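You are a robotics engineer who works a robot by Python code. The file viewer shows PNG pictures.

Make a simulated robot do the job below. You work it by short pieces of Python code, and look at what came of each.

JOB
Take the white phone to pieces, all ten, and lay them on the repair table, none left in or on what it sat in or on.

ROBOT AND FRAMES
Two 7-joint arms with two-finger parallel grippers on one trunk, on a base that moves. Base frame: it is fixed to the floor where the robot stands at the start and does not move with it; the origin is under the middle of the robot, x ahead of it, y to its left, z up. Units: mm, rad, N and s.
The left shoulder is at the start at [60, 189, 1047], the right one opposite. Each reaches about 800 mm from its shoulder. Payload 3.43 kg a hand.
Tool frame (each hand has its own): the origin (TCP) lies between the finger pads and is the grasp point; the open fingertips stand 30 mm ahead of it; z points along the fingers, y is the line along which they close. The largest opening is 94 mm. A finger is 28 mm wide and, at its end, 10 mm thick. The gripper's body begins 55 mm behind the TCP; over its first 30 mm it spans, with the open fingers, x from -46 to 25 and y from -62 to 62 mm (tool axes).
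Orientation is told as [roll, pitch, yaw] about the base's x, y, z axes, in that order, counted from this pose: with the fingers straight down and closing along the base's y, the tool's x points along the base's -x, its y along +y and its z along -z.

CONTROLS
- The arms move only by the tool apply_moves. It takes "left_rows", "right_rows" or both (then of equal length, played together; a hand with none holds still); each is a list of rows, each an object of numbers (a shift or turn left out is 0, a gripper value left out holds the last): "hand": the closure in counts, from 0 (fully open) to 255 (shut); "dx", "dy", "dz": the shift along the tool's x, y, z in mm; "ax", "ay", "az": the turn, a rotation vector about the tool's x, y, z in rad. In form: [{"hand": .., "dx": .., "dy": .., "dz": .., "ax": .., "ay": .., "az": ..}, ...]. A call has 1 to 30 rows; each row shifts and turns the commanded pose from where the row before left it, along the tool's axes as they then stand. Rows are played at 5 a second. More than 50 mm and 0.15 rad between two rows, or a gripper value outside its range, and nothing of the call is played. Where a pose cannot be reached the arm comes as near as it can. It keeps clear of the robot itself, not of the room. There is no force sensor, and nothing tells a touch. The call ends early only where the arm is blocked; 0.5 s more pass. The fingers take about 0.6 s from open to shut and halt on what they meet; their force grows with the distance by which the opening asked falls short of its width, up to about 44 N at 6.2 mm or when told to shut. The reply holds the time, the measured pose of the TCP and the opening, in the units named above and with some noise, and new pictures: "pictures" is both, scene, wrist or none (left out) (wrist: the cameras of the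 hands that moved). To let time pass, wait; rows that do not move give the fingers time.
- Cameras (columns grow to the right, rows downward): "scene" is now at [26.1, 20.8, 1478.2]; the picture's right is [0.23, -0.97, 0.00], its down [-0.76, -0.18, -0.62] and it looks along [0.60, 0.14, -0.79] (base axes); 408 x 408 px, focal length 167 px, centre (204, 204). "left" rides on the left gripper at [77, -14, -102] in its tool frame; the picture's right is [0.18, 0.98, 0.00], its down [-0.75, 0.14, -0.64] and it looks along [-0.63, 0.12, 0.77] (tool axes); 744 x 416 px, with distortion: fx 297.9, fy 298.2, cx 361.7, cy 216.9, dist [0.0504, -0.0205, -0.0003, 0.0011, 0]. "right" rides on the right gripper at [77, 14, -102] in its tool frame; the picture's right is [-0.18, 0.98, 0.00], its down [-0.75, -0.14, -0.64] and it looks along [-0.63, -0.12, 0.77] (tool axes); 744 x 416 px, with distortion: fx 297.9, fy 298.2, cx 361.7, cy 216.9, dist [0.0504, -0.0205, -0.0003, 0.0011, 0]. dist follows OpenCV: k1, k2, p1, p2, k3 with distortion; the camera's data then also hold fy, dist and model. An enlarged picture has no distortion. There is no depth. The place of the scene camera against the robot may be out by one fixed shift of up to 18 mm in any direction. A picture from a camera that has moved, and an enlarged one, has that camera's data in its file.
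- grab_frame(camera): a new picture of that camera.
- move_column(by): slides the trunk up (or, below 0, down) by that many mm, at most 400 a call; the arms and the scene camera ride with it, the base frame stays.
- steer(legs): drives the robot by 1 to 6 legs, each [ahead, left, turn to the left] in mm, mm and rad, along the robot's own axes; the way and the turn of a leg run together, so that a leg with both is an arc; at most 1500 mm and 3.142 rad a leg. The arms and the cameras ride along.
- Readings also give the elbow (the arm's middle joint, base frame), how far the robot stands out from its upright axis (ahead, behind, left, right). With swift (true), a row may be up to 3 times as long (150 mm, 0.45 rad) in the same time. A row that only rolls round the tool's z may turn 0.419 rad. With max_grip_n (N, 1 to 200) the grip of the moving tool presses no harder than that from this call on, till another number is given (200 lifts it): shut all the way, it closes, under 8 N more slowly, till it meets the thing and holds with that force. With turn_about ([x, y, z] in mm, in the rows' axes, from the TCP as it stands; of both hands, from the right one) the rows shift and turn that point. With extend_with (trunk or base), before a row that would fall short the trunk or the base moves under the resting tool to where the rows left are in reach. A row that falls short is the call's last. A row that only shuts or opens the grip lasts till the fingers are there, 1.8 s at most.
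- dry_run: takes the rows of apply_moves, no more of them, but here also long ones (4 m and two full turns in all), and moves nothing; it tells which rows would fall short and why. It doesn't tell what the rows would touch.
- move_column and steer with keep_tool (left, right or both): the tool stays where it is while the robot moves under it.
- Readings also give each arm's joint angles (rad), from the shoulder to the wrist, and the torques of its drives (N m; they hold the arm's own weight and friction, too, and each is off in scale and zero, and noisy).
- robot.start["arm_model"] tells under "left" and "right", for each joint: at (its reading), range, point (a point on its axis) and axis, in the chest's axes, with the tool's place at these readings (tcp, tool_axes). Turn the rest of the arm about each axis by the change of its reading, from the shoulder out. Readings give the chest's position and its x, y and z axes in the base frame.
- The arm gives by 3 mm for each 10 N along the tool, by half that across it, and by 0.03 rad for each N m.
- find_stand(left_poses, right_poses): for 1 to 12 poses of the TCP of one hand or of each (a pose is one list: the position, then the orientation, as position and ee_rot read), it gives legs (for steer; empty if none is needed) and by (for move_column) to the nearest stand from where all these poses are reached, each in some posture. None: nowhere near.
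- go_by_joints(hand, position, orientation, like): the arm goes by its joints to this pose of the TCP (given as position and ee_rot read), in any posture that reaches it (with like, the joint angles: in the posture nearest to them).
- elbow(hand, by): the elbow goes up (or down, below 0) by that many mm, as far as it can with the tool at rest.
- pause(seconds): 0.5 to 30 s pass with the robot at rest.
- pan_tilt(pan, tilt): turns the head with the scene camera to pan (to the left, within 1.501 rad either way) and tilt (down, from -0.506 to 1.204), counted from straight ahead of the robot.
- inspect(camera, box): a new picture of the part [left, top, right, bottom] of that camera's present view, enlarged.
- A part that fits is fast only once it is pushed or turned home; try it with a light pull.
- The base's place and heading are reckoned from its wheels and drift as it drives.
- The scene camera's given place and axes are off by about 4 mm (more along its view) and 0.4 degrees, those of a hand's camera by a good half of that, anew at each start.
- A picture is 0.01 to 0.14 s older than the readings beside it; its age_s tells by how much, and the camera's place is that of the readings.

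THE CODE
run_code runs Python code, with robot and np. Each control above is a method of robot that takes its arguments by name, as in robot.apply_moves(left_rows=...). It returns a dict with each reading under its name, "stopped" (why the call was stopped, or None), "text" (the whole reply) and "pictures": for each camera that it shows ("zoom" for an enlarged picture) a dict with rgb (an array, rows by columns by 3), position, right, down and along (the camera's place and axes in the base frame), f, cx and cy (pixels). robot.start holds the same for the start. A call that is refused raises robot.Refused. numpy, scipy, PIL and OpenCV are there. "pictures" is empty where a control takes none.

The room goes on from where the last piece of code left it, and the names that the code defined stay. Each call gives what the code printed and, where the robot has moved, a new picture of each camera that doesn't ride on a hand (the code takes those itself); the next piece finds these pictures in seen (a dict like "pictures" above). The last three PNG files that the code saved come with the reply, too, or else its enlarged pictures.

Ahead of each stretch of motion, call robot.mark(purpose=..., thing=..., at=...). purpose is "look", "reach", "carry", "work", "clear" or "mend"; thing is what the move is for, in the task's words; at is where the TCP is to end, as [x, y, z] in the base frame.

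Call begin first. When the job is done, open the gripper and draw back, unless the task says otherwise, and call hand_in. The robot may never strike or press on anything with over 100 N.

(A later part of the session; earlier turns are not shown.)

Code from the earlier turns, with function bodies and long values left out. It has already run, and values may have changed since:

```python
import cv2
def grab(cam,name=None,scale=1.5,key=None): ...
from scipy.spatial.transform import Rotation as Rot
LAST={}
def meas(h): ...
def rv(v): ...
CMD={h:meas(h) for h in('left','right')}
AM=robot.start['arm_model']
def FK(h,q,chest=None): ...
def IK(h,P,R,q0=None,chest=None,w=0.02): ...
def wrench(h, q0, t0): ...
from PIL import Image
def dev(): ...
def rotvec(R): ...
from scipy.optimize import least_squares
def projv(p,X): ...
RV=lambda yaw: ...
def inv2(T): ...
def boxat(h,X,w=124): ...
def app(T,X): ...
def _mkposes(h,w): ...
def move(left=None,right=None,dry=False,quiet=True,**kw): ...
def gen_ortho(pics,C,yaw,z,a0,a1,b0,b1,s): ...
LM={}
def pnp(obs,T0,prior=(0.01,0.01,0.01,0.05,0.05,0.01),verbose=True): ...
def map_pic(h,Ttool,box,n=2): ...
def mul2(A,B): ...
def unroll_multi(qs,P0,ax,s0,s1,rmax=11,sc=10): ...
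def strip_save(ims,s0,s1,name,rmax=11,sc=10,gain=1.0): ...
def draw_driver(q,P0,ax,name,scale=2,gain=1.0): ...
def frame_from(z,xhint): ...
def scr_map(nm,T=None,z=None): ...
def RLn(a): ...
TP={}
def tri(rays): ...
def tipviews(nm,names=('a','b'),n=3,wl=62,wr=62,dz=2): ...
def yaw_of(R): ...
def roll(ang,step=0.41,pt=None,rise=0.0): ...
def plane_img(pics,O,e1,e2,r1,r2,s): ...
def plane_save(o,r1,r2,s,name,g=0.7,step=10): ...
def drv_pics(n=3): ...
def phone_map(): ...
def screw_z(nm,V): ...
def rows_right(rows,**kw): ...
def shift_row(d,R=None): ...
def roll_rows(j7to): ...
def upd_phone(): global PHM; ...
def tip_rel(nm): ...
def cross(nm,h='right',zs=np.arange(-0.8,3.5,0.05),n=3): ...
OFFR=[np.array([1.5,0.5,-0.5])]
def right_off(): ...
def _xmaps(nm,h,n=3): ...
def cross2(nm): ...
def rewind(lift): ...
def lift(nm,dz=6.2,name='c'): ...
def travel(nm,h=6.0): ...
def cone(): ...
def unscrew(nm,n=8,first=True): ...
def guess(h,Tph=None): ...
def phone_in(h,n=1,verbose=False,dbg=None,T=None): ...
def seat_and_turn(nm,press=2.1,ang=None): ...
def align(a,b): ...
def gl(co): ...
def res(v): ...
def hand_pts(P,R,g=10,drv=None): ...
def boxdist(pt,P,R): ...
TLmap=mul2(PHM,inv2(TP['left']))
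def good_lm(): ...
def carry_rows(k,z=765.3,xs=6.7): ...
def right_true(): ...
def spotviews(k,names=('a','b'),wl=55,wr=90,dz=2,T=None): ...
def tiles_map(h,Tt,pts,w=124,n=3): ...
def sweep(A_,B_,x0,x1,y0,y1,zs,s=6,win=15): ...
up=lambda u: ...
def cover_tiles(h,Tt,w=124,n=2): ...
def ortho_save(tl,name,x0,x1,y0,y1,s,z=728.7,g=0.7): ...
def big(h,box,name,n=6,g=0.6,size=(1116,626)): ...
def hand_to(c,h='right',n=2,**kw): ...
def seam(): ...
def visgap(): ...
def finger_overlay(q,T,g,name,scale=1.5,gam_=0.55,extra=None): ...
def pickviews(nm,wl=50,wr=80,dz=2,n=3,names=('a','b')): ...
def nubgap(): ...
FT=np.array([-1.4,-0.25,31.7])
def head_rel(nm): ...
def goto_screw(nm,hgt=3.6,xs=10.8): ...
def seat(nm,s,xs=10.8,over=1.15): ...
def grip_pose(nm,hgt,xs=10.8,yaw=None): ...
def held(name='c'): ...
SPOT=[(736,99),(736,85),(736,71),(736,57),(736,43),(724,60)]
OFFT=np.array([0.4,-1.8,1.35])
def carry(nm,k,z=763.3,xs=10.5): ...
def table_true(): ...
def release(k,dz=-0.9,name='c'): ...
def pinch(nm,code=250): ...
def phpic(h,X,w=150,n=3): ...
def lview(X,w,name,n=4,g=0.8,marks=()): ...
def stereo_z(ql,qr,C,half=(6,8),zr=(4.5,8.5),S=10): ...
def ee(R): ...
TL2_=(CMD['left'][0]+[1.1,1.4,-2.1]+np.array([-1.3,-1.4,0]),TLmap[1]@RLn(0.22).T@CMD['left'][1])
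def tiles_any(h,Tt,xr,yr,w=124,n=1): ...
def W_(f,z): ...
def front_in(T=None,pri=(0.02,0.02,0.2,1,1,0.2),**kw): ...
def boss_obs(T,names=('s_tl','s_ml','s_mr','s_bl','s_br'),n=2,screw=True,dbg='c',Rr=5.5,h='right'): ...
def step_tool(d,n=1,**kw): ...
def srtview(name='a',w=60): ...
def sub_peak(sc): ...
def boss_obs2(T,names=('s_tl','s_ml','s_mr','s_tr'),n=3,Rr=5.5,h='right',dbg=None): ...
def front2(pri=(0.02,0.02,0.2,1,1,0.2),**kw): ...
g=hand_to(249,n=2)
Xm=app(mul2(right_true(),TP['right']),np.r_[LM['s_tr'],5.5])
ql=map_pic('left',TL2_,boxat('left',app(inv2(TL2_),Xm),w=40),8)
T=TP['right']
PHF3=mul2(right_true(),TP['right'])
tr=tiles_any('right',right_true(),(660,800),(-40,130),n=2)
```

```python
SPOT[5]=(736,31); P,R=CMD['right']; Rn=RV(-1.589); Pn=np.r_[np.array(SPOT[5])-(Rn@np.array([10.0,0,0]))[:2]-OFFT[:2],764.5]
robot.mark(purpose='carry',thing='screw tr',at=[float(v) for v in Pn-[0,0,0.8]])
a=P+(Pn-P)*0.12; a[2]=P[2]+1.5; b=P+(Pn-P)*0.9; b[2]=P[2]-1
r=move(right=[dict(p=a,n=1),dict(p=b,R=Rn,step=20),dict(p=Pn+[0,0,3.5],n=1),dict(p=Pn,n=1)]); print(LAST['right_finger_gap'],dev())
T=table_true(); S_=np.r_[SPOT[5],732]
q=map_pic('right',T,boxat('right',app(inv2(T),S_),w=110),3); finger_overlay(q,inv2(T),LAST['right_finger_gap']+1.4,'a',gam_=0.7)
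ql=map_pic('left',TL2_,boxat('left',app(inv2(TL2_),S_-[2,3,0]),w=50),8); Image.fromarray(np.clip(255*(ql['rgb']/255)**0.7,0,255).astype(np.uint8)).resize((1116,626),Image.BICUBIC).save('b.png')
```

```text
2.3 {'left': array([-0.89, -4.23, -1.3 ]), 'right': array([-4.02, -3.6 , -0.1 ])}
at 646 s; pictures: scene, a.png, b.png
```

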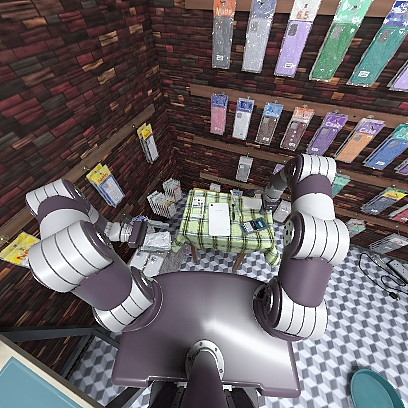

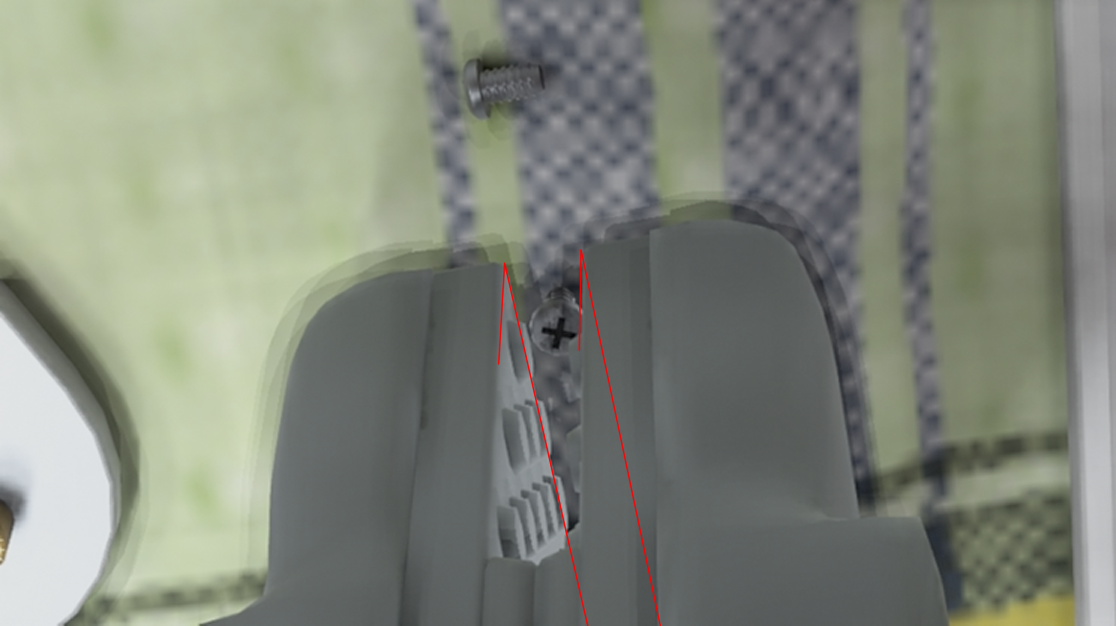

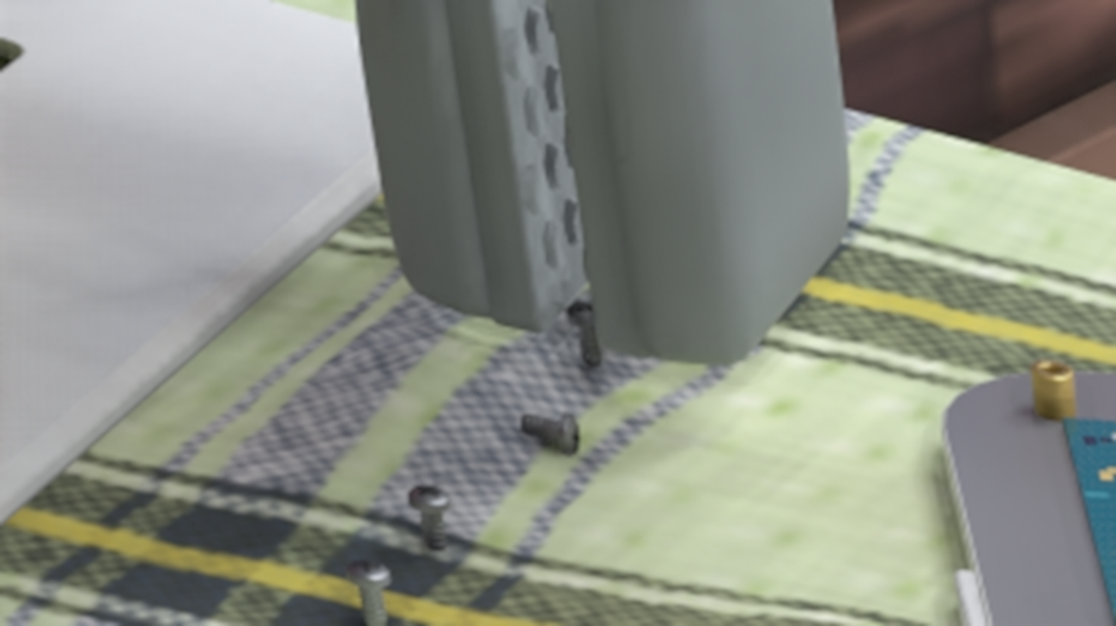

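```python
r=move(right=[dict(d=[0,0,-0.3],n=1),dict(gap=7.7,n=2)]); print(LAST['right_finger_gap'])
T=table_true(); q=map_pic('right',T,boxat('right',app(inv2(T),S_),w=110),3); finger_overlay(q,inv2(T),LAST['right_finger_gap']+1.4,'a',gam_=0.7)
ql=map_pic('left',TL2_,boxat('left',app(inv2(TL2_),S_+[-2,20,0]),w=70),8); Image.fromarray(np.clip(255*(ql['rgb']/255)**0.7,0,255).astype(np.uint8)).resize((1116,626),Image.BICUBIC).save('b.png')
TP['right']=mul2(inv2(T),PHF3)
tb=[phpic('right',[a_,b_,6.6],w=160,n=2) for a_,b_ in ((0,15),(0,-15),(-25,20))]
o=gen_ortho(tb,(0,0),0,6.6,-60,20,-40,40,8); Image.fromarray(np.clip(o,0,255).astype(np.uint8)).save('c.png')
```

```text
6.6
at 647 s; pictures: scene, a.png, b.png, c.png
```

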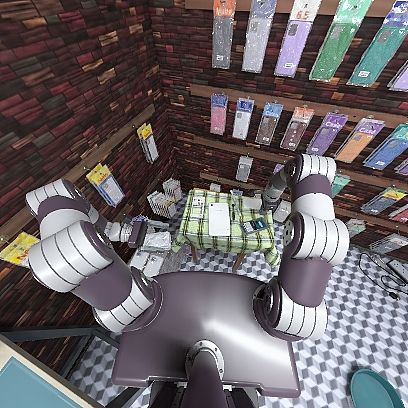

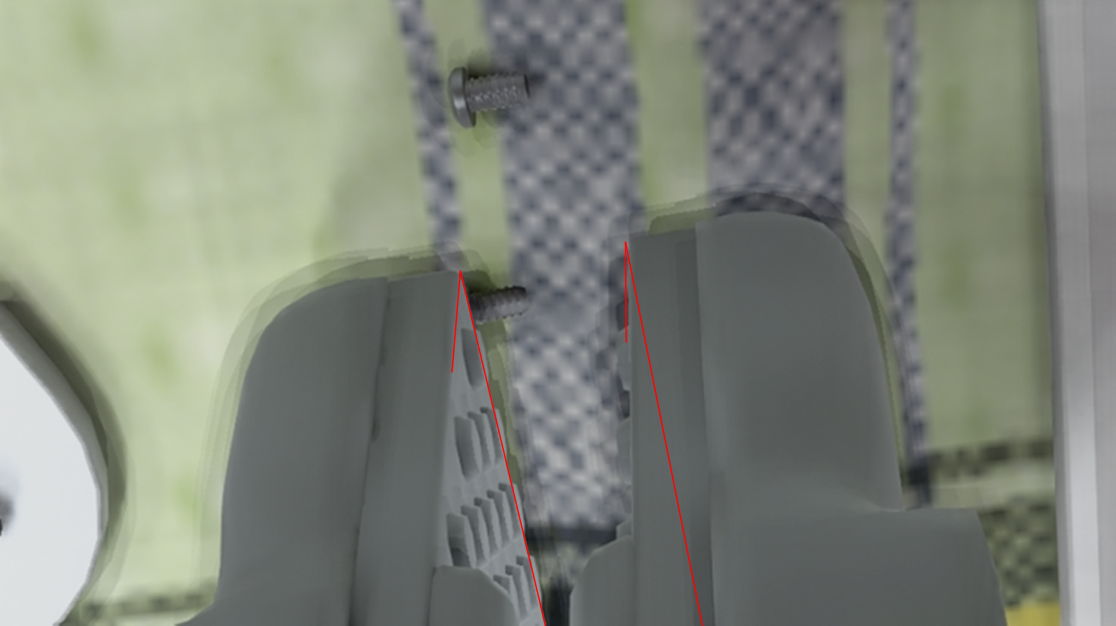

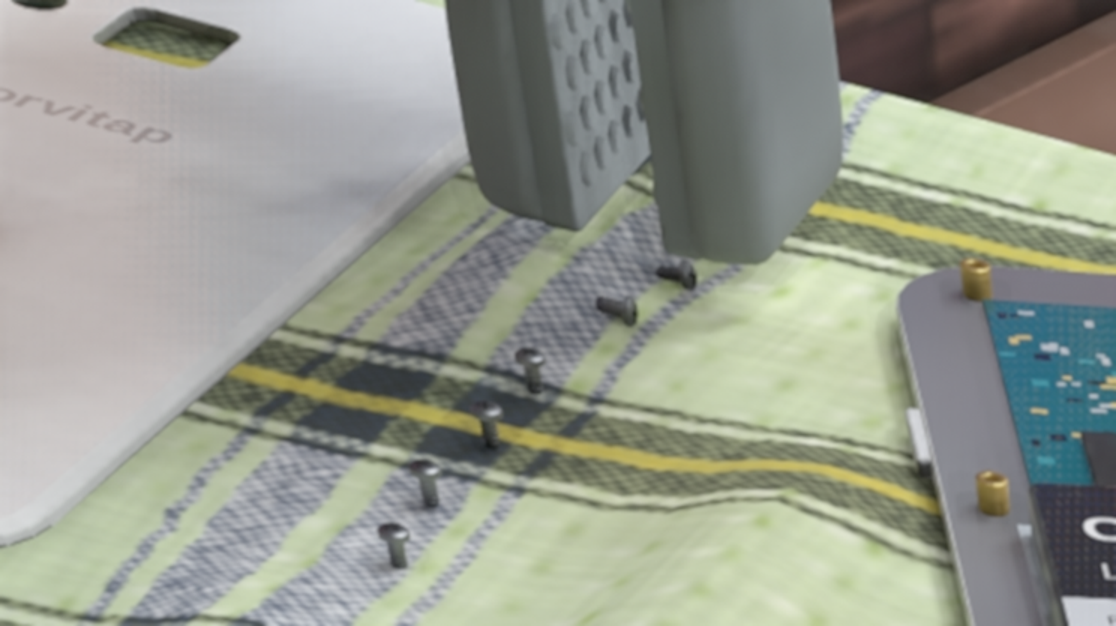

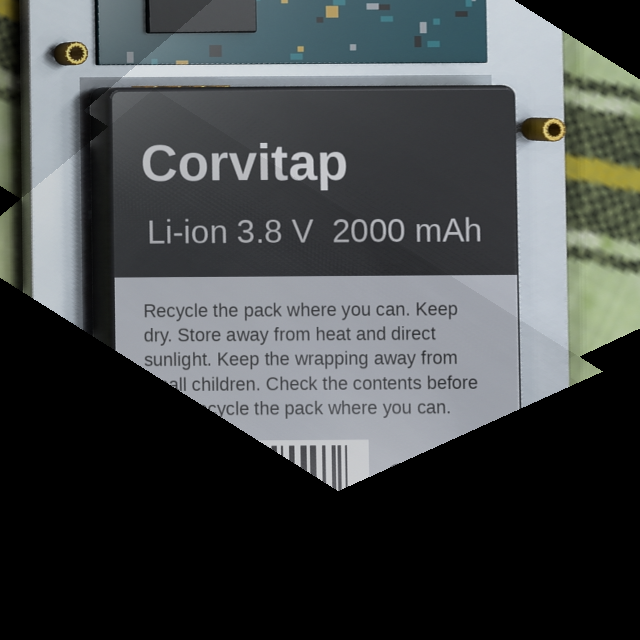

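```python
Rn=RV(-1.21); P,R=CMD['right']; Pn=app(PHF3,[-21,1.3,12.5]); Pn[2]=729.5+12.5+31.7; Pn=Pn-OFFR[0]
robot.mark(purpose='reach',thing='battery',at=[float(v) for v in Pn-[0,0,8.7]])
r=move(right=[dict(d=[0,0,6],n=1),dict(d=[-3,2,10],n=1),dict(p=Pn+[9,-6,6],R=Rn,gap=61,step=28),dict(p=Pn,n=2)])
TP['right']=mul2(inv2(right_true()),PHF3); print(LAST['right_finger_gap'])
s=front2(names=('s_bl','s_br','s_ml','s_mr','s_tl'),dbg='c',pri=(0.02,0.02,0.1,1,1,0.1)); t=app(inv2(TP['right']),FT); print('tips in front frame',np.round(t,2))
tb=[phpic('right',[a_,b_,6.8],w=200,n=2) for a_,b_ in ((0,0),(-38,0))]
o=gen_ortho(tb,(0,0),0,6.8,-60,20,-45,45,8); o=np.ascontiguousarray(np.clip(255*(np.clip(o,0,255)/255)**0.7,0,255).astype(np.uint8))
for b_ in range(-40,41,10): cv2.line(o,((45-b_)*8,0),((45-b_)*8,12),(255,0,0),1); cv2.putText(o,str(b_),((45-b_)*8+2,24),0,0.4,(255,0,0),1)
for a_ in range(-50,20,10): cv2.line(o,(0,(20-a_)*8),(12,(20-a_)*8),(255,0,0),1); cv2.putText(o,str(a_),(14,(20-a_)*8+4),0,0.4,(255,0,0),1)
Image.fromarray(o).save('a.png')
```

```text
61.6
pnp {'s_bl': 0.2, 's_br': 0.4, 's_ml': 0.5, 's_mr': 0.6, 's_tl': 0.2}
boss-only: point 5.9 from tips [-78.19 -28.01   6.81] tilt [-0.001  0.006 -0.003]
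tips in front frame [-21.75   1.19  13.17]
at 649 s; pictures: scene, c.png, a.png
```

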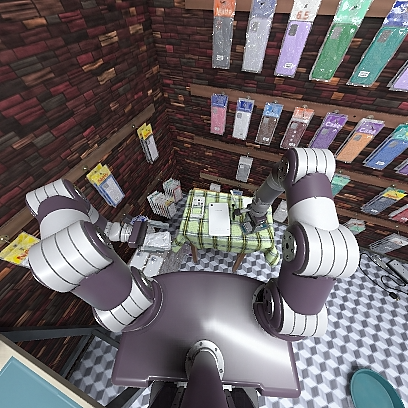

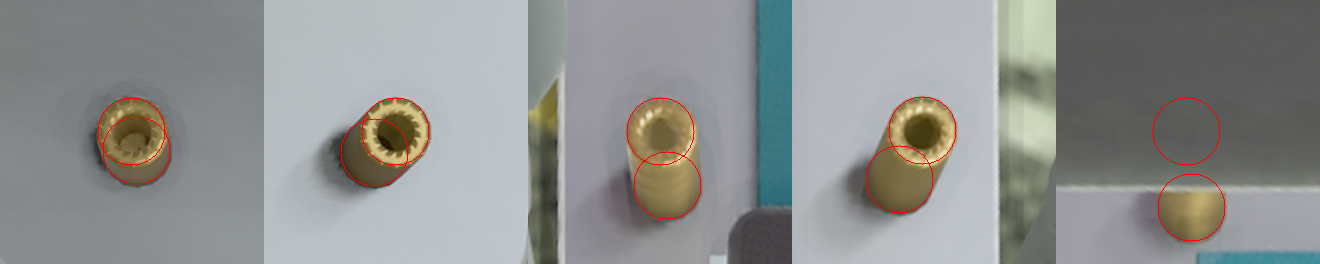

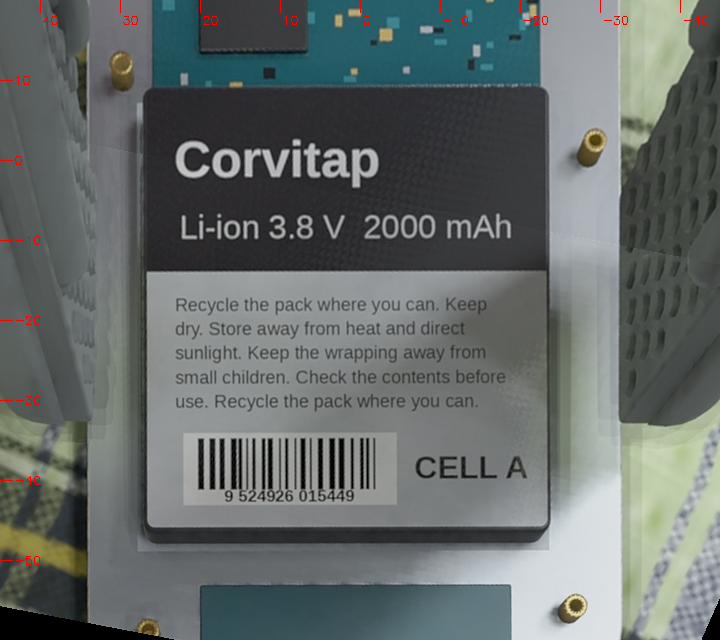

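```python
R=CMD['right'][1]; d=np.array([-0.8,0.45,9.3])
r=move(right=[dict(d=R@(d*[1,1,0.6]),n=1),dict(d=R@(d*[0,0,0.4]),n=1)]); T=TP['right']; TP['right']=(T[0]-d,T[1])
s=front2(names=('s_bl','s_br','s_ml','s_mr'),pri=(0.02,0.02,0.1,1,1,0.1)); t=app(inv2(TP['right']),FT); print('tips in front frame',np.round(t,2))
if 3.0<t[2]<4.9:
    r=move(right=[dict(gap=0,n=1),dict(n=2)],max_grip_n=12); print(LAST['right_finger_gap'])
    s=front2(names=('s_bl','s_br','s_ml','s_mr'),pri=(0.02,0.02,0.1,1,1,0.1)); TB=TP['right']; print('gripped at',np.round(app(inv2(TB),FT),2))
    robot.mark(purpose='carry',thing='battery',at=[645.,360.,762.])
    r=move(right=[dict(d=[0,0,3],n=1),dict(d=[0,0,7],n=1)]); print(LAST['right_finger_gap']); T=TP['right']; TP['right']=(T[0]+[0,0,10.],T[1])
    s=front2(names=('s_bl','s_br','s_mr'),pri=(0.02,0.02,0.1,3,3,0.1)); print('lifted',np.round(app(inv2(TP['right']),FT),2))
grab('right','a',1.5)
Xm=app(PHF3,[-15,0,8]); ql=map_pic('left',TL2_,boxat('left',app(inv2(TL2_),Xm),w=110),4); Image.fromarray(np.clip(255*(ql['rgb']/255)**0.8,0,255).astype(np.uint8)).resize((1116,626),Image.BICUBIC).save('b.png')
```

```text
pnp {'s_bl': 0.1, 's_br': 0.2, 's_ml': 0.3, 's_mr': 0.4}
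boss-only: point 5.9 from tips [-77.26 -29.49  -2.96] tilt [-0.003  0.006 -0.005]
tips in front frame [-20.84   2.77   3.35]
50.1
s_ml weak 0.007358433
s_ml weak 0.0056095277
pnp {'s_bl': 0.0, 's_br': 0.1, 's_mr': 0.1}
boss-only: point 5.9 from tips [-77.51 -28.8   -2.92] tilt [-0.009  0.006  0.001]
gripped at [-21.26   1.6    3.22]
50.1
s_mr weak 0.06677243
pnp {'s_bl': 0.0, 's_br': 0.1, 's_mr': 0.1}
boss-only: point 5.9 from tips [-77.5  -28.84  -2.89] tilt [-0.009  0.006  0.002]
lifted [-21.26   1.61   3.25]
at 652 s; pictures: scene, a.png, b.png
```

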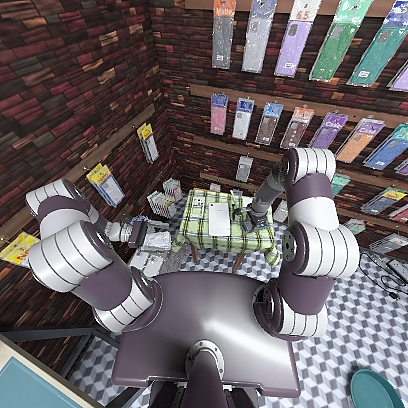

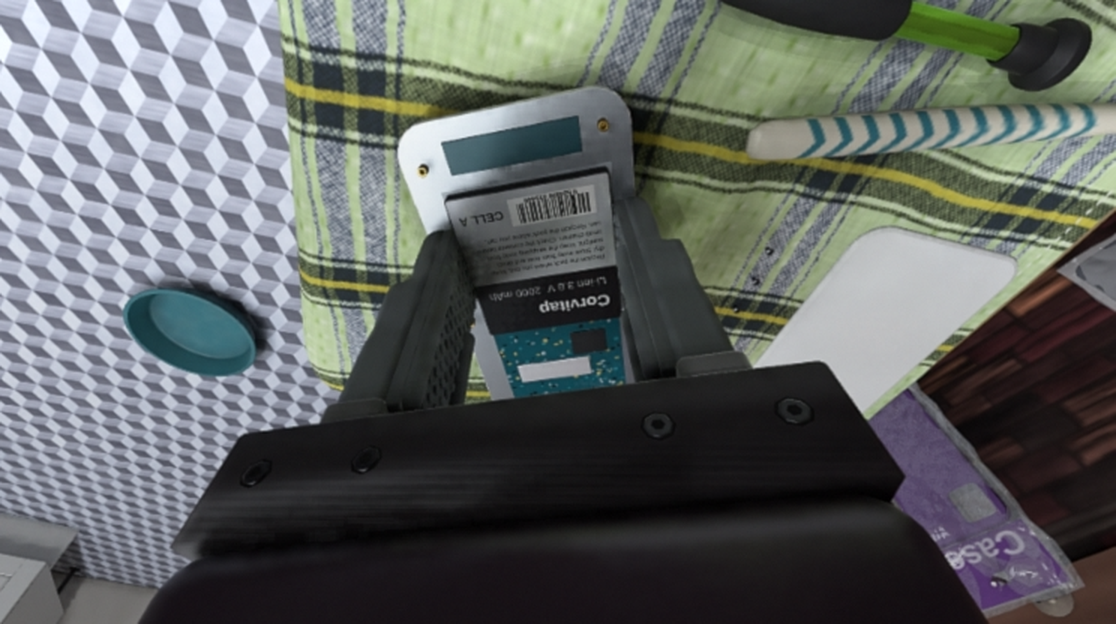

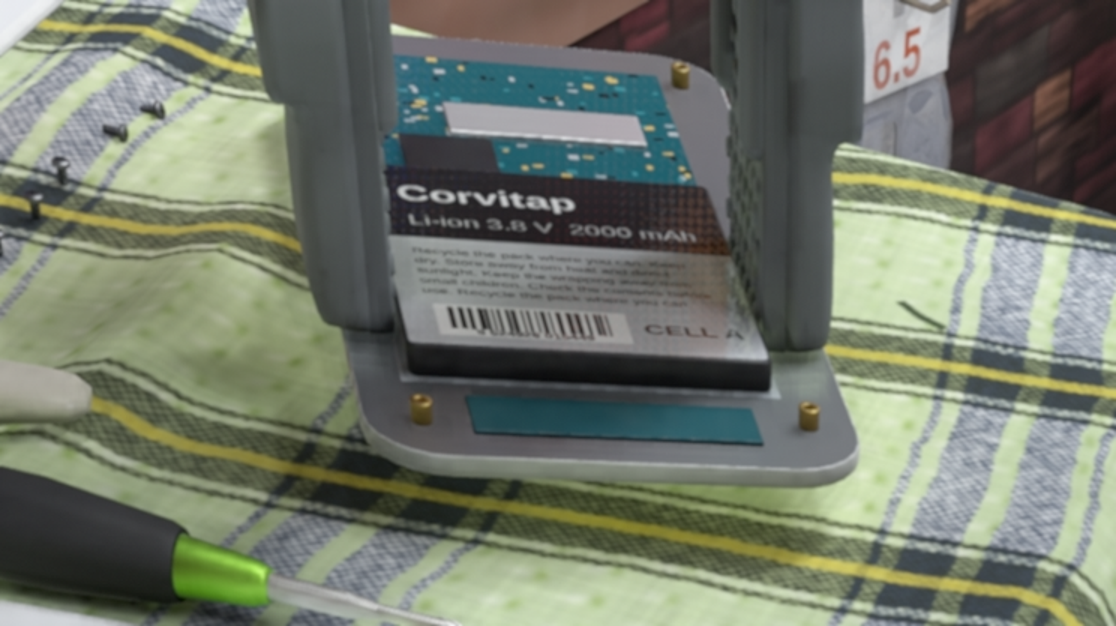

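```python
def Rhand(h_,th):
    z=np.array([np.cos(th)*np.cos(h_),np.cos(th)*np.sin(h_),-np.sin(th)]); x=np.array([np.sin(th)*np.cos(h_),np.sin(th)*np.sin(h_),np.cos(th)]); return np.column_stack([x,np.cross(z,x),z])
PHF4=mul2(right_true(),TP['right']); print(PHF4[0],rotvec(PHF4[1])); print(LAST['left_joint angles'],CMD['left'][0],meas('left')[0],LAST['chest position'])
print(AM['left']['range'])
hdg=rotvec(PHF4[1])[2]; Fm=app((PHF4[0]-[0,0,10],PHF4[1]),[-58,-3,2.3]); print(Fm)
for phi in (0.8,0.95,1.1):
    Rl=Rhand(hdg+phi,0.56); Pl=Fm-Rl@np.array([-12,0,31.])
    q=np.array(LAST['left_joint angles']); P0,R0_=meas('left'); v=rotvec(Rl@R0_.T); out=[]
    for f in np.linspace(0.1,1,10):
        q,e=IK('left',P0+(Pl+[0,0,20]-P0)*f,rv(v*f)@R0_,q0=q); out.append(round(e,1))
    print(phi,np.round(Pl),out,np.round(q,2),np.round(FK('left',q)[2][[3,5]]).tolist())
```

```text
[657.902  71.922 739.462] [ 0.002 -0.003 -1.21 ]
[0.744, 0.405, 1.073, 1.487, -2.33, -1.47, -3.009] [521.894 493.229 865.   ] [521.1 489.2 863.7] [234.2, 296.5, 1044.3]
[[-2.25147, 2.25147], [-0.31416, 2.70526], [-0.45379, 1.65806], [0.03491, 2.56563], [-2.86234, 2.86234], [-2.00713, 0.95993], [-3.00197, 3.00197]]
[634.637 125.139 731.696]
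0.8 [616. 133. 758.] [0.0, 0.0, 0.0, 8.0, 13.0, 14.2, 14.7, 10.3, 7.1, 18.2] [-1.02  1.22 -0.21  2.22  0.54 -1.1  -2.99] [[450.0, 226.0, 1154.0], [456.0, 217.0, 882.0]]
0.95 [615. 130. 758.] [0.0, 0.0, 2.4, 11.4, 16.1, 16.0, 16.6, 0.0, 3.9, 22.5] [-1.08  1.23 -0.21  2.17  0.73 -1.07 -2.99] [[435.0, 216.0, 1152.0], [445.0, 196.0, 880.0]]
1.1 [615. 127. 758.] [0.0, 0.0, 5.1, 14.6, 18.4, 15.8, 0.0, 0.0, 6.3, 30.1] [-1.13  1.24 -0.21  2.12  0.9  -1.04 -2.99] [[423.0, 209.0, 1149.0], [438.0, 178.0, 878.0]]
at 652 s; pictures: none, as the robot has not moved
```

```python
rng=np.random.default_rng(0); rg=np.array(AM['left']['range'])
def IKm(h,P,R,q0,wm=3.0):
    rg=np.array(AM[h]['range'])
    def f(q):
        p,r_,_=FK(h,q); m=np.minimum(q-rg[:,0],rg[:,1]-q)
        return np.concatenate([(p-P),Rot.from_matrix(r_@R.T).as_rotvec()*200,wm*np.maximum(0,0.35-m),0.01*(q-q0)])
    so=least_squares(f,np.clip(q0,rg[:,0]+.011,rg[:,1]-.011),bounds=(rg[:,0]+.01,rg[:,1]-.01),max_nfev=60)
    return so.x,float(np.linalg.norm(so.fun[:6])),float(np.minimum(so.x-rg[:,0],rg[:,1]-so.x).min())
for phi,th in ((-0.36,0.56),(0.0,0.56),(0.7,0.56),(1.0,0.56),(1.0,0.75),(1.3,0.6)):
    Rl=Rhand(hdg+phi,th); Pl=Fm-Rl@np.array([-12,0,31.]); sols=[]
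    for i in range(14):
        q0=np.array([-0.9,1.0,0.2,1.8,rng.uniform(-2.8,2.8),rng.uniform(-1.8,0.9),rng.uniform(-2.9,2.9)])
        q,e,m=IKm('left',Pl,Rl,q0)
        if e<0.5 and not any(np.abs(q[4:]-s_[0][4:]).max()<0.5 for s_ in sols): sols.append((q,e,m))
    print(phi,th,[(np.round(q,2).tolist(),round(m,2)) for q,e,m in sols])
```

```text
-0.36 0.56 [([-0.45, 0.62, 1.2, 0.9, -1.41, -0.88, -2.65], 0.35), ([-0.45, 0.58, 1.32, 0.77, 1.69, 0.87, 0.55], 0.09)]
0.0 0.56 [([-0.57, 0.43, 1.41, 1.0, -0.79, -0.77, -2.88], 0.12), ([-0.57, 0.45, 1.36, 1.04, 2.36, 0.79, 0.24], 0.17)]
0.7 0.56 [([-0.99, 0.41, 1.41, 1.04, 0.6, -0.77, 2.96], 0.05), ([-0.99, 0.42, 1.38, 1.08, -2.55, 0.79, -0.17], 0.17)]
1.0 0.56 [([-1.12, 0.51, 1.34, 0.91, -1.97, 0.82, -0.42], 0.14), ([-1.12, 0.51, 1.35, 0.9, 1.18, -0.82, 2.72], 0.28)]
1.0 0.75 [([-1.06, 0.44, 1.31, 0.92, 1.36, -0.6, 2.49], 0.35), ([-1.06, 0.61, 0.92, 1.28, -1.97, 0.64, -0.42], 0.32)]
1.3 0.6 [([-1.18, 0.79, 0.84, 1.1, 1.57, -0.91, 2.65], 0.35), ([-1.18, 0.79, 0.85, 1.1, -1.57, 0.91, -0.49], 0.05)]
at 652 s; pictures: none, as the robot has not moved
```

```python
TFR=TP['right']   # front (with battery) in the right tool
hd2=np.pi/2-0.108; PHT=(np.array([656.,64.,729.5]),rv([0,0,hd2]))
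Rr_=RV(hd2); Pr_=app(PHT,[-21.26,1.6,3.25])+[0,0,31.7]-OFFR[0]; print(Pr_,CMD['right'][0])
Rl_=Rhand(-1.573,0.7); Cm_=app(PHT,[28,-3,2.6]); Pl_=Cm_-Rl_@np.array([-12,0,31.]); print(Pl_)
P,R=CMD['right']
rp=[dict(d=[0,0,16],n=1),dict(p=P+(Pr_-P)*0.45+[0,0,22],R=RV(-1.21+(hd2+1.21)*0.5),astep=0.145),dict(p=Pr_+[0,0,22],R=Rr_,astep=0.145),dict(p=Pr_+[0,0,5],n=2)]
lp=[dict(n=4),dict(p=[590,330,868],R=Rhand(-1.573,0.48),n=8),dict(p=Pl_+[0,45,48],R=Rl_,n=9),dict(p=Pl_+[0,14,20],n=2)]
r=move(left=lp,right=rp,dry=True)
pl={h:_mkposes(h,w) for h,w in (('left',lp),('right',rp))}; print(len(pl['left']),len(pl['right']))
for (a1,A1_,_),(b1,B1_,_) in list(zip(pl['left'],pl['right']))[8::2]:
    hl=hand_pts(a1,A1_,g=10); hr=hand_pts(b1,B1_,g=50)
    print(np.round(a1),round(min(boxdist(p_,b1,B1_) for p_ in hl)),round(min(boxdist(p_,a1,A1_) for p_ in hr)),round(np.linalg.norm(hl[:,None]-hr[None],axis=2).min()),round(hl[:,2].min()))
r=move(left=lp+[dict(p=Pl_-[0,0,3])],right=rp+[dict(p=Pr_)],dry=True)
```

```text
[652.018  45.936 763.55 ] [652.012  95.075 773.5  ]
[662.036 107.493 761.249]
every row is in reach
23 23
[564. 391. 867.] 221 290 221 842
[581. 350. 868.] 185 253 186 841
[598. 310. 861.] 145 204 145 834
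[614. 271. 848.] 99 164 99 819
[630. 231. 835.] 69 130 69 805
[646. 192. 822.] 52 102 53 791
[662. 152. 809.] 47 80 51 778
[662. 121. 781.] 40 49 48 750
every row is in reach
at 652 s; pictures: scene
```

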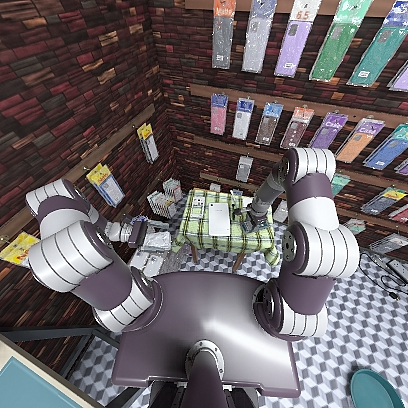

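```python
robot.mark(purpose='reach',thing='front: left fingertips to hold it down while the battery is pulled off',at=[float(v) for v in Pl_])
lp[1]['gap']=0
r=move(left=lp,right=rp,max_grip_n=25); print(LAST['left_finger_gap'],LAST['right_finger_gap'],dev(),LAST['left_joint angles'])
TP['right']=TFR; s=front2(names=('s_bl','s_br'),pri=(0.5,0.5,0.5,5,5,0.5)); print(np.round(app(inv2(TP['right']),FT),2))
FM=mul2(right_true(),TFR); Tl=(CMD['left'][0]+[1.1,1.4,-2.1]+np.array([0,0,0.]),TLmap[1]@RLn(0.22).T@CMD['left'][1]); TP['left']=mul2(inv2(Tl),FM)
grab('left','a',1.5); lview([20,0,3],330,'b',n=1,marks=[np.r_[LM[k],5.2] for k in LM if k[0]=='s'])
```

```text
0.2 49.9 {'left': array([-1.24, -3.09, -2.05]), 'right': array([-2.32, -3.44,  1.15])} [-0.511, 0.702, 0.85, 1.094, -1.534, -0.73, -2.47]
pnp {'s_bl': 0.0, 's_br': 0.0}
boss-only: point 5.9 from tips [-77.5  -28.82  -2.95] tilt [-0.009  0.006  0.001]
[-21.25   1.61   3.18]
at 658 s; pictures: scene, a.png, b.png
```

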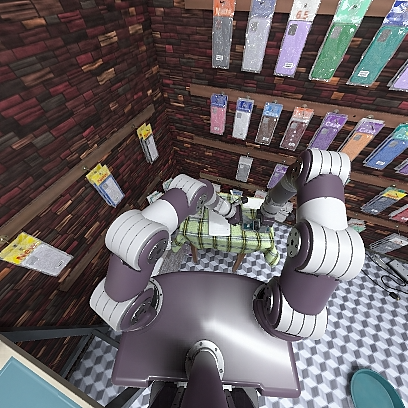

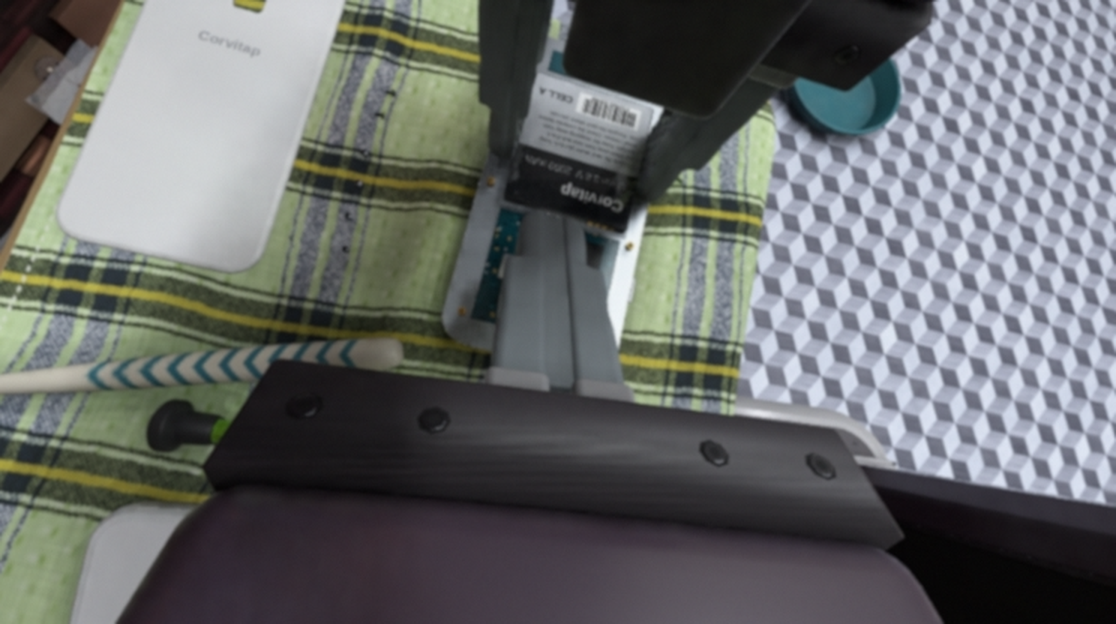

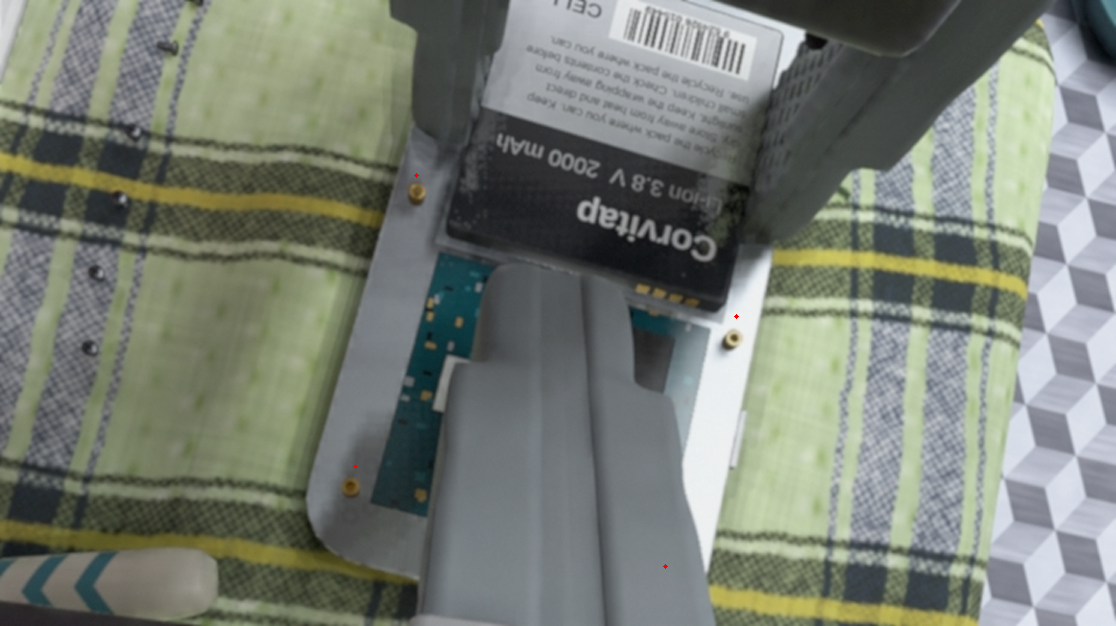

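```python
def front_left(T0,pri=(0.02,0.02,0.1,1,1,0.1),dbg=None,names=('s_tr','s_mr','s_ml')):
    T=pnp(boss_obs2(T0,names=names,h='left',Rr=7.5),T0,prior=pri,verbose=False); T=pnp(boss_obs2(T,names=names,h='left',dbg=dbg),T,prior=pri,verbose=True); TP['left']=T; return T
T=front_left(mul2(TP['left'],(np.array([3.3,0,0]),np.eye(3))),dbg='c'); I=inv2(T)
for X_ in ([-12,0,31],[12,0,31]): print(X_,np.round(app(I,X_),2))
def lefttips(name):
    q=phpic('right',[28,-3,14],w=150,n=3); im=np.ascontiguousarray(cv2.resize(np.clip(255*(np.clip(q['rgb'],0,255)/255)**0.6,0,255).astype(np.uint8),None,fx=1.5,fy=1.5)); I=inv2(TP['left'])
    X=np.array([[-13.5,-10,31],[13.5,-10,31],[13.5,10,31],[-13.5,10,31]],float); pts=projv(q,X@I[1].T+I[0])*1.5; cv2.polylines(im,[(pts*8).astype(np.int32)],True,(255,0,0),1,cv2.LINE_AA,3); Image.fromarray(im).save(name+'.png')
lefttips('a')
q=phpic('left',app(I,[13,0,31]),w=100,n=2); im=np.ascontiguousarray(cv2.resize(np.clip(q['rgb'],0,255).astype(np.uint8),None,fx=1.5,fy=1.5))
X=np.array([[13.5,-10,20],[13.5,-10,31],[13.5,10,31],[13.5,10,20]],float); pts=projv(q,X@I[1].T+I[0])*1.5; cv2.polylines(im,[(pts*8).astype(np.int32)],False,(255,0,0),1,cv2.LINE_AA,3); Image.fromarray(im).save('b.png')
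```

```text
pnp {'s_tr': 0.6, 's_mr': 0.8, 's_ml': 0.5}
[-12, 0, 31] [39.69 -2.46 16.19]
[12, 0, 31] [23.65 -4.18 33.96]
at 658 s; pictures: c.png, a.png, b.png
```

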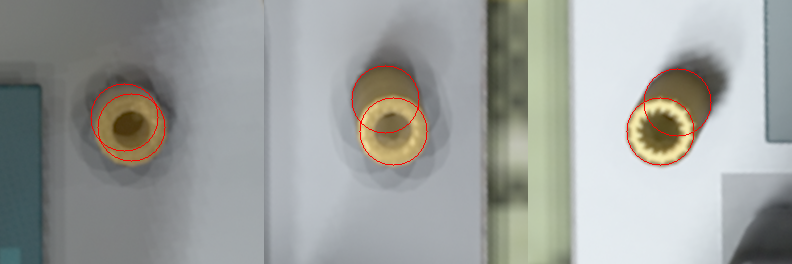

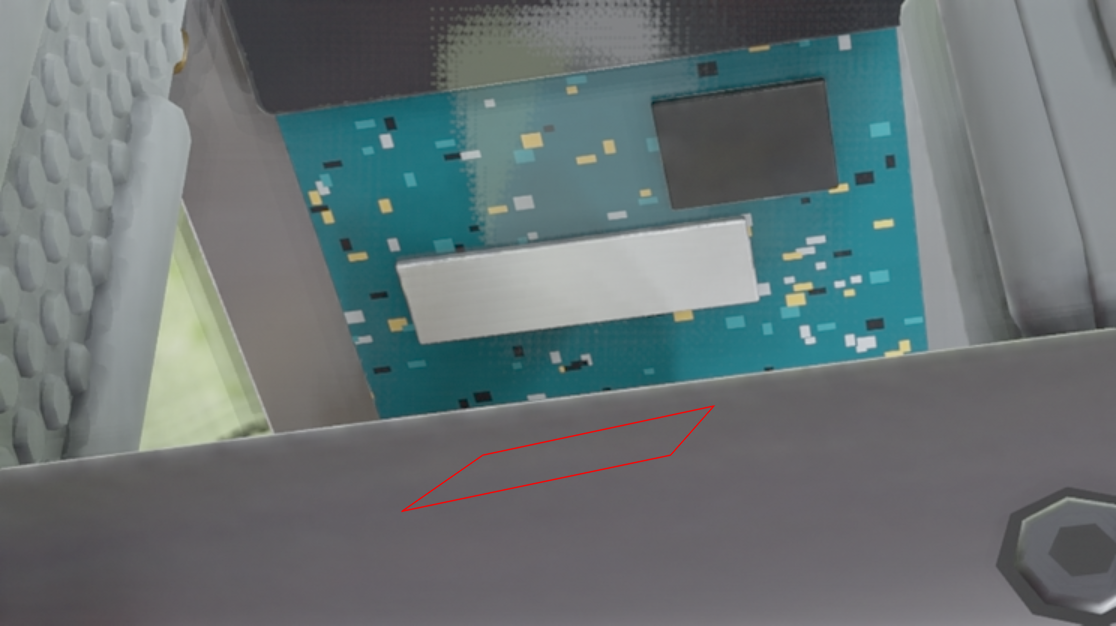

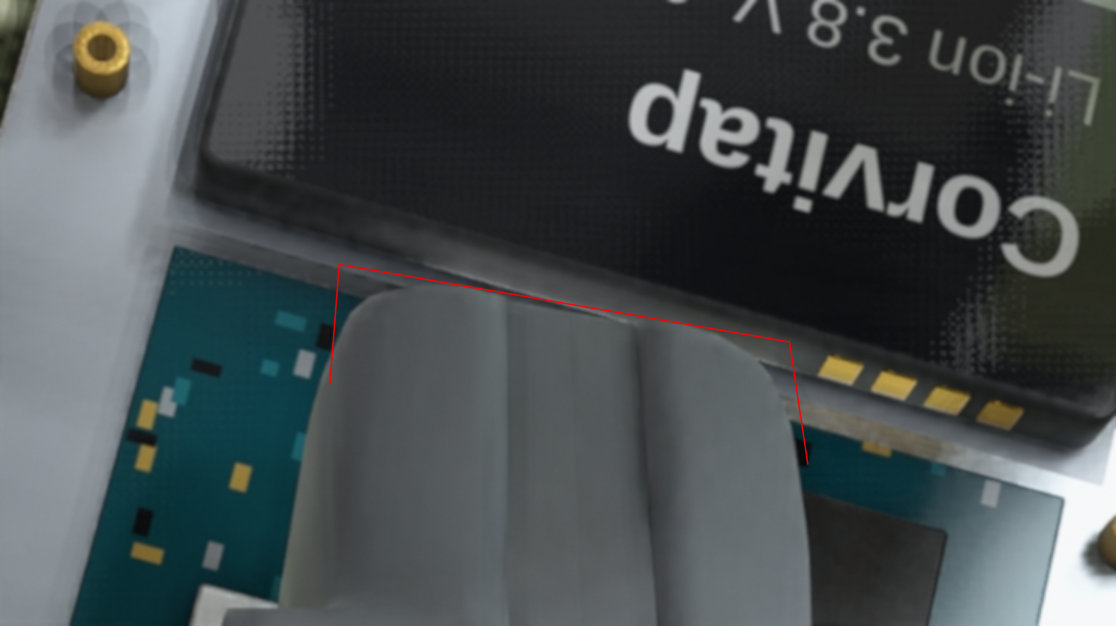

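```python
robot.mark(purpose='work',thing='front: hold it down, and pull the battery off it',at=[float(v) for v in CMD['right'][0]+[0,0,5]])
da=FM[1]@np.array([-11.,-0.5,0]); da[2]=0
r=move(right=[dict(d=[0,0,-3.2],n=1),dict(d=[0,0,-2.0],n=1),dict(n=2)],left=[dict(d=da*0.6+[0,0,-6],n=1),dict(d=da*0.4+[0,0,-6],n=1),dict(d=[0,0,-4.2],n=1),dict(d=[0,0,-2.3],n=1)])
T0=TP['left']; T=front_left(mul2(T0,(np.array([11,0.5,12.]),np.eye(3))),pri=(0.02,0.02,0.05,1,1,0.1),names=('s_tr','s_mr','s_ml')); I=inv2(T)
print('left lower edge',np.round(app(I,[-14,0,31]),2),dev()); lefttips('a'); grab('left','b',1.5)
print(LAST['left_joint torques'],LAST['right_joint torques'])
```

```text
pnp {'s_tr': 0.8, 's_mr': 1.4, 's_ml': 0.7}
left lower edge [31.14 -3.03  4.8 ] {'left': array([-0.74, -3.2 ,  0.95]), 'right': array([-3.72, -3.44,  3.25])}
[0.24, -9.16, -5.24, -2.18, 0.17, -0.15, 0.04] [0.08, -11.67, -8.13, -2.73, 0.02, 0.05, -0.02]
at 659 s; pictures: scene, a.png, b.png
```

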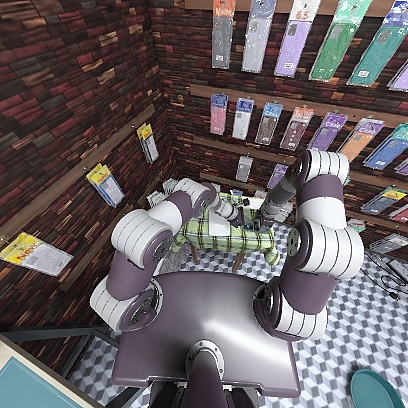

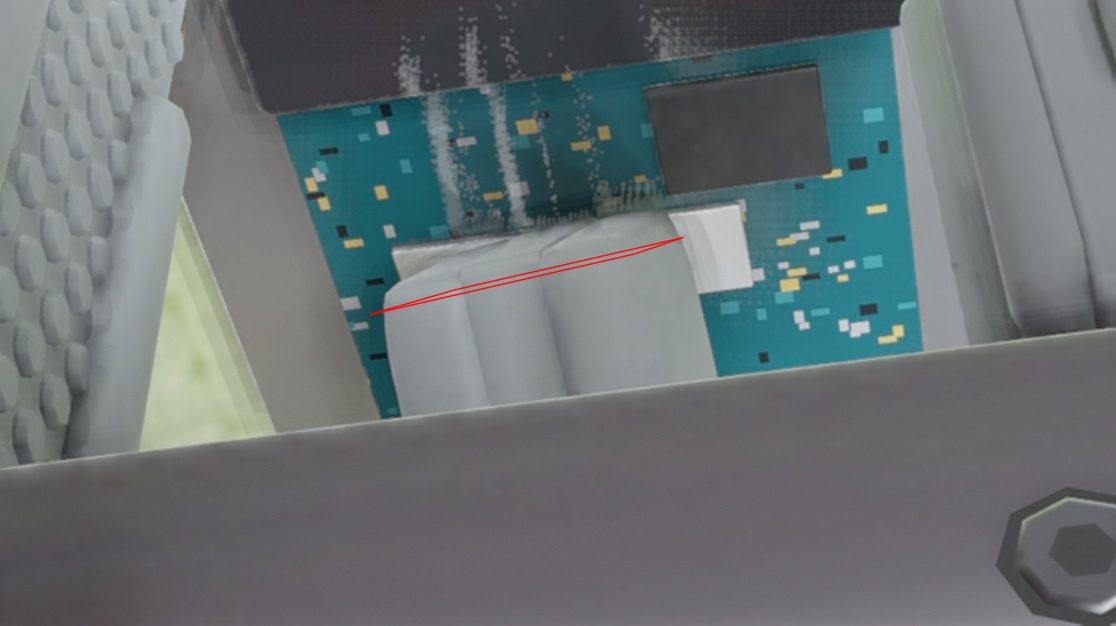

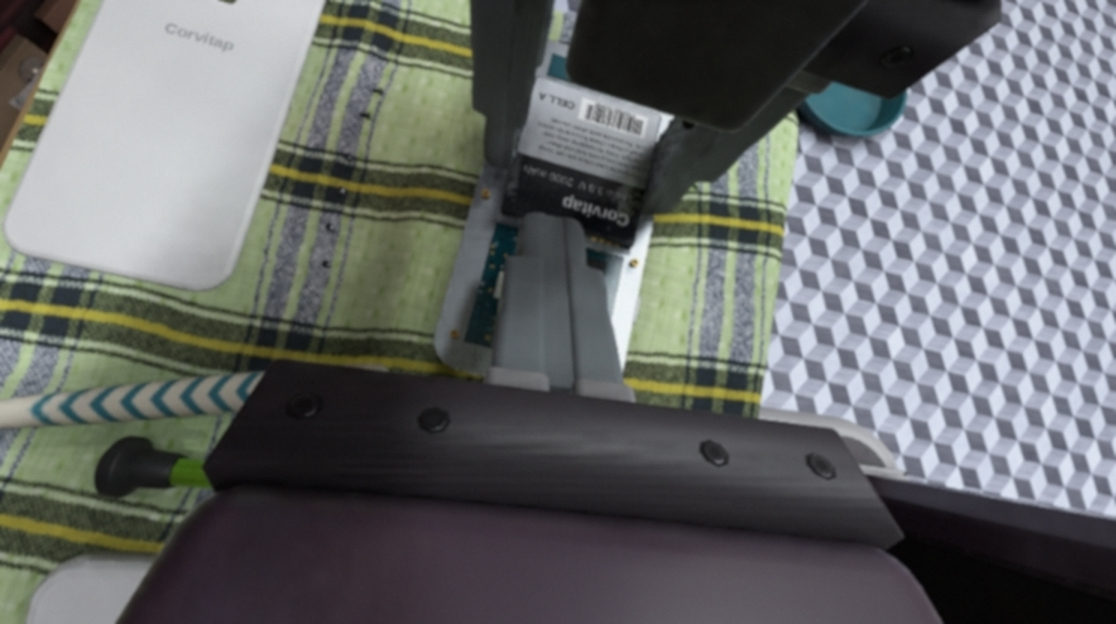

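```python
s=front2(names=('s_bl','s_br'),pri=(0.05,0.05,0.05,0.3,0.3,0.1)); print(np.round(app(inv2(TP['right']),FT),2))
tq0=np.array(LAST['right_joint torques']); T0=TP['left']
r=move(right=[dict(d=[0,0,2.5],n=1),dict(d=[0,0,3.5],n=1)]); print(LAST['right_finger_gap'],dev(),np.round(wrench('right',None,tq0),1))
T=front_left(T0,pri=(0.02,0.02,0.05,1,1,0.1),names=('s_tr','s_mr','s_ml')); print('left lower edge',np.round(app(inv2(T),[-14,0,31]),2))
grab('right','a',1.5); lview([-5,0,5],260,'b',n=1)
```

```text
pnp {'s_bl': 0.0, 's_br': 0.0}
boss-only: point 5.9 from tips [-77.19 -29.09  -1.87] tilt [-0.009  0.007  0.001]
[-20.92   1.94   4.31]
49.9 {'left': array([-0.34, -3.2 ,  0.85]), 'right': array([-2.32, -2.84,  2.55])} [ 0.3  0.8 -0.  -0.2  0.1 -0. ]
pnp {'s_tr': 0.7, 's_mr': 1.2, 's_ml': 0.6}
left lower edge [31.07 -3.33  4.93]
at 660 s; pictures: scene, a.png, b.png
```

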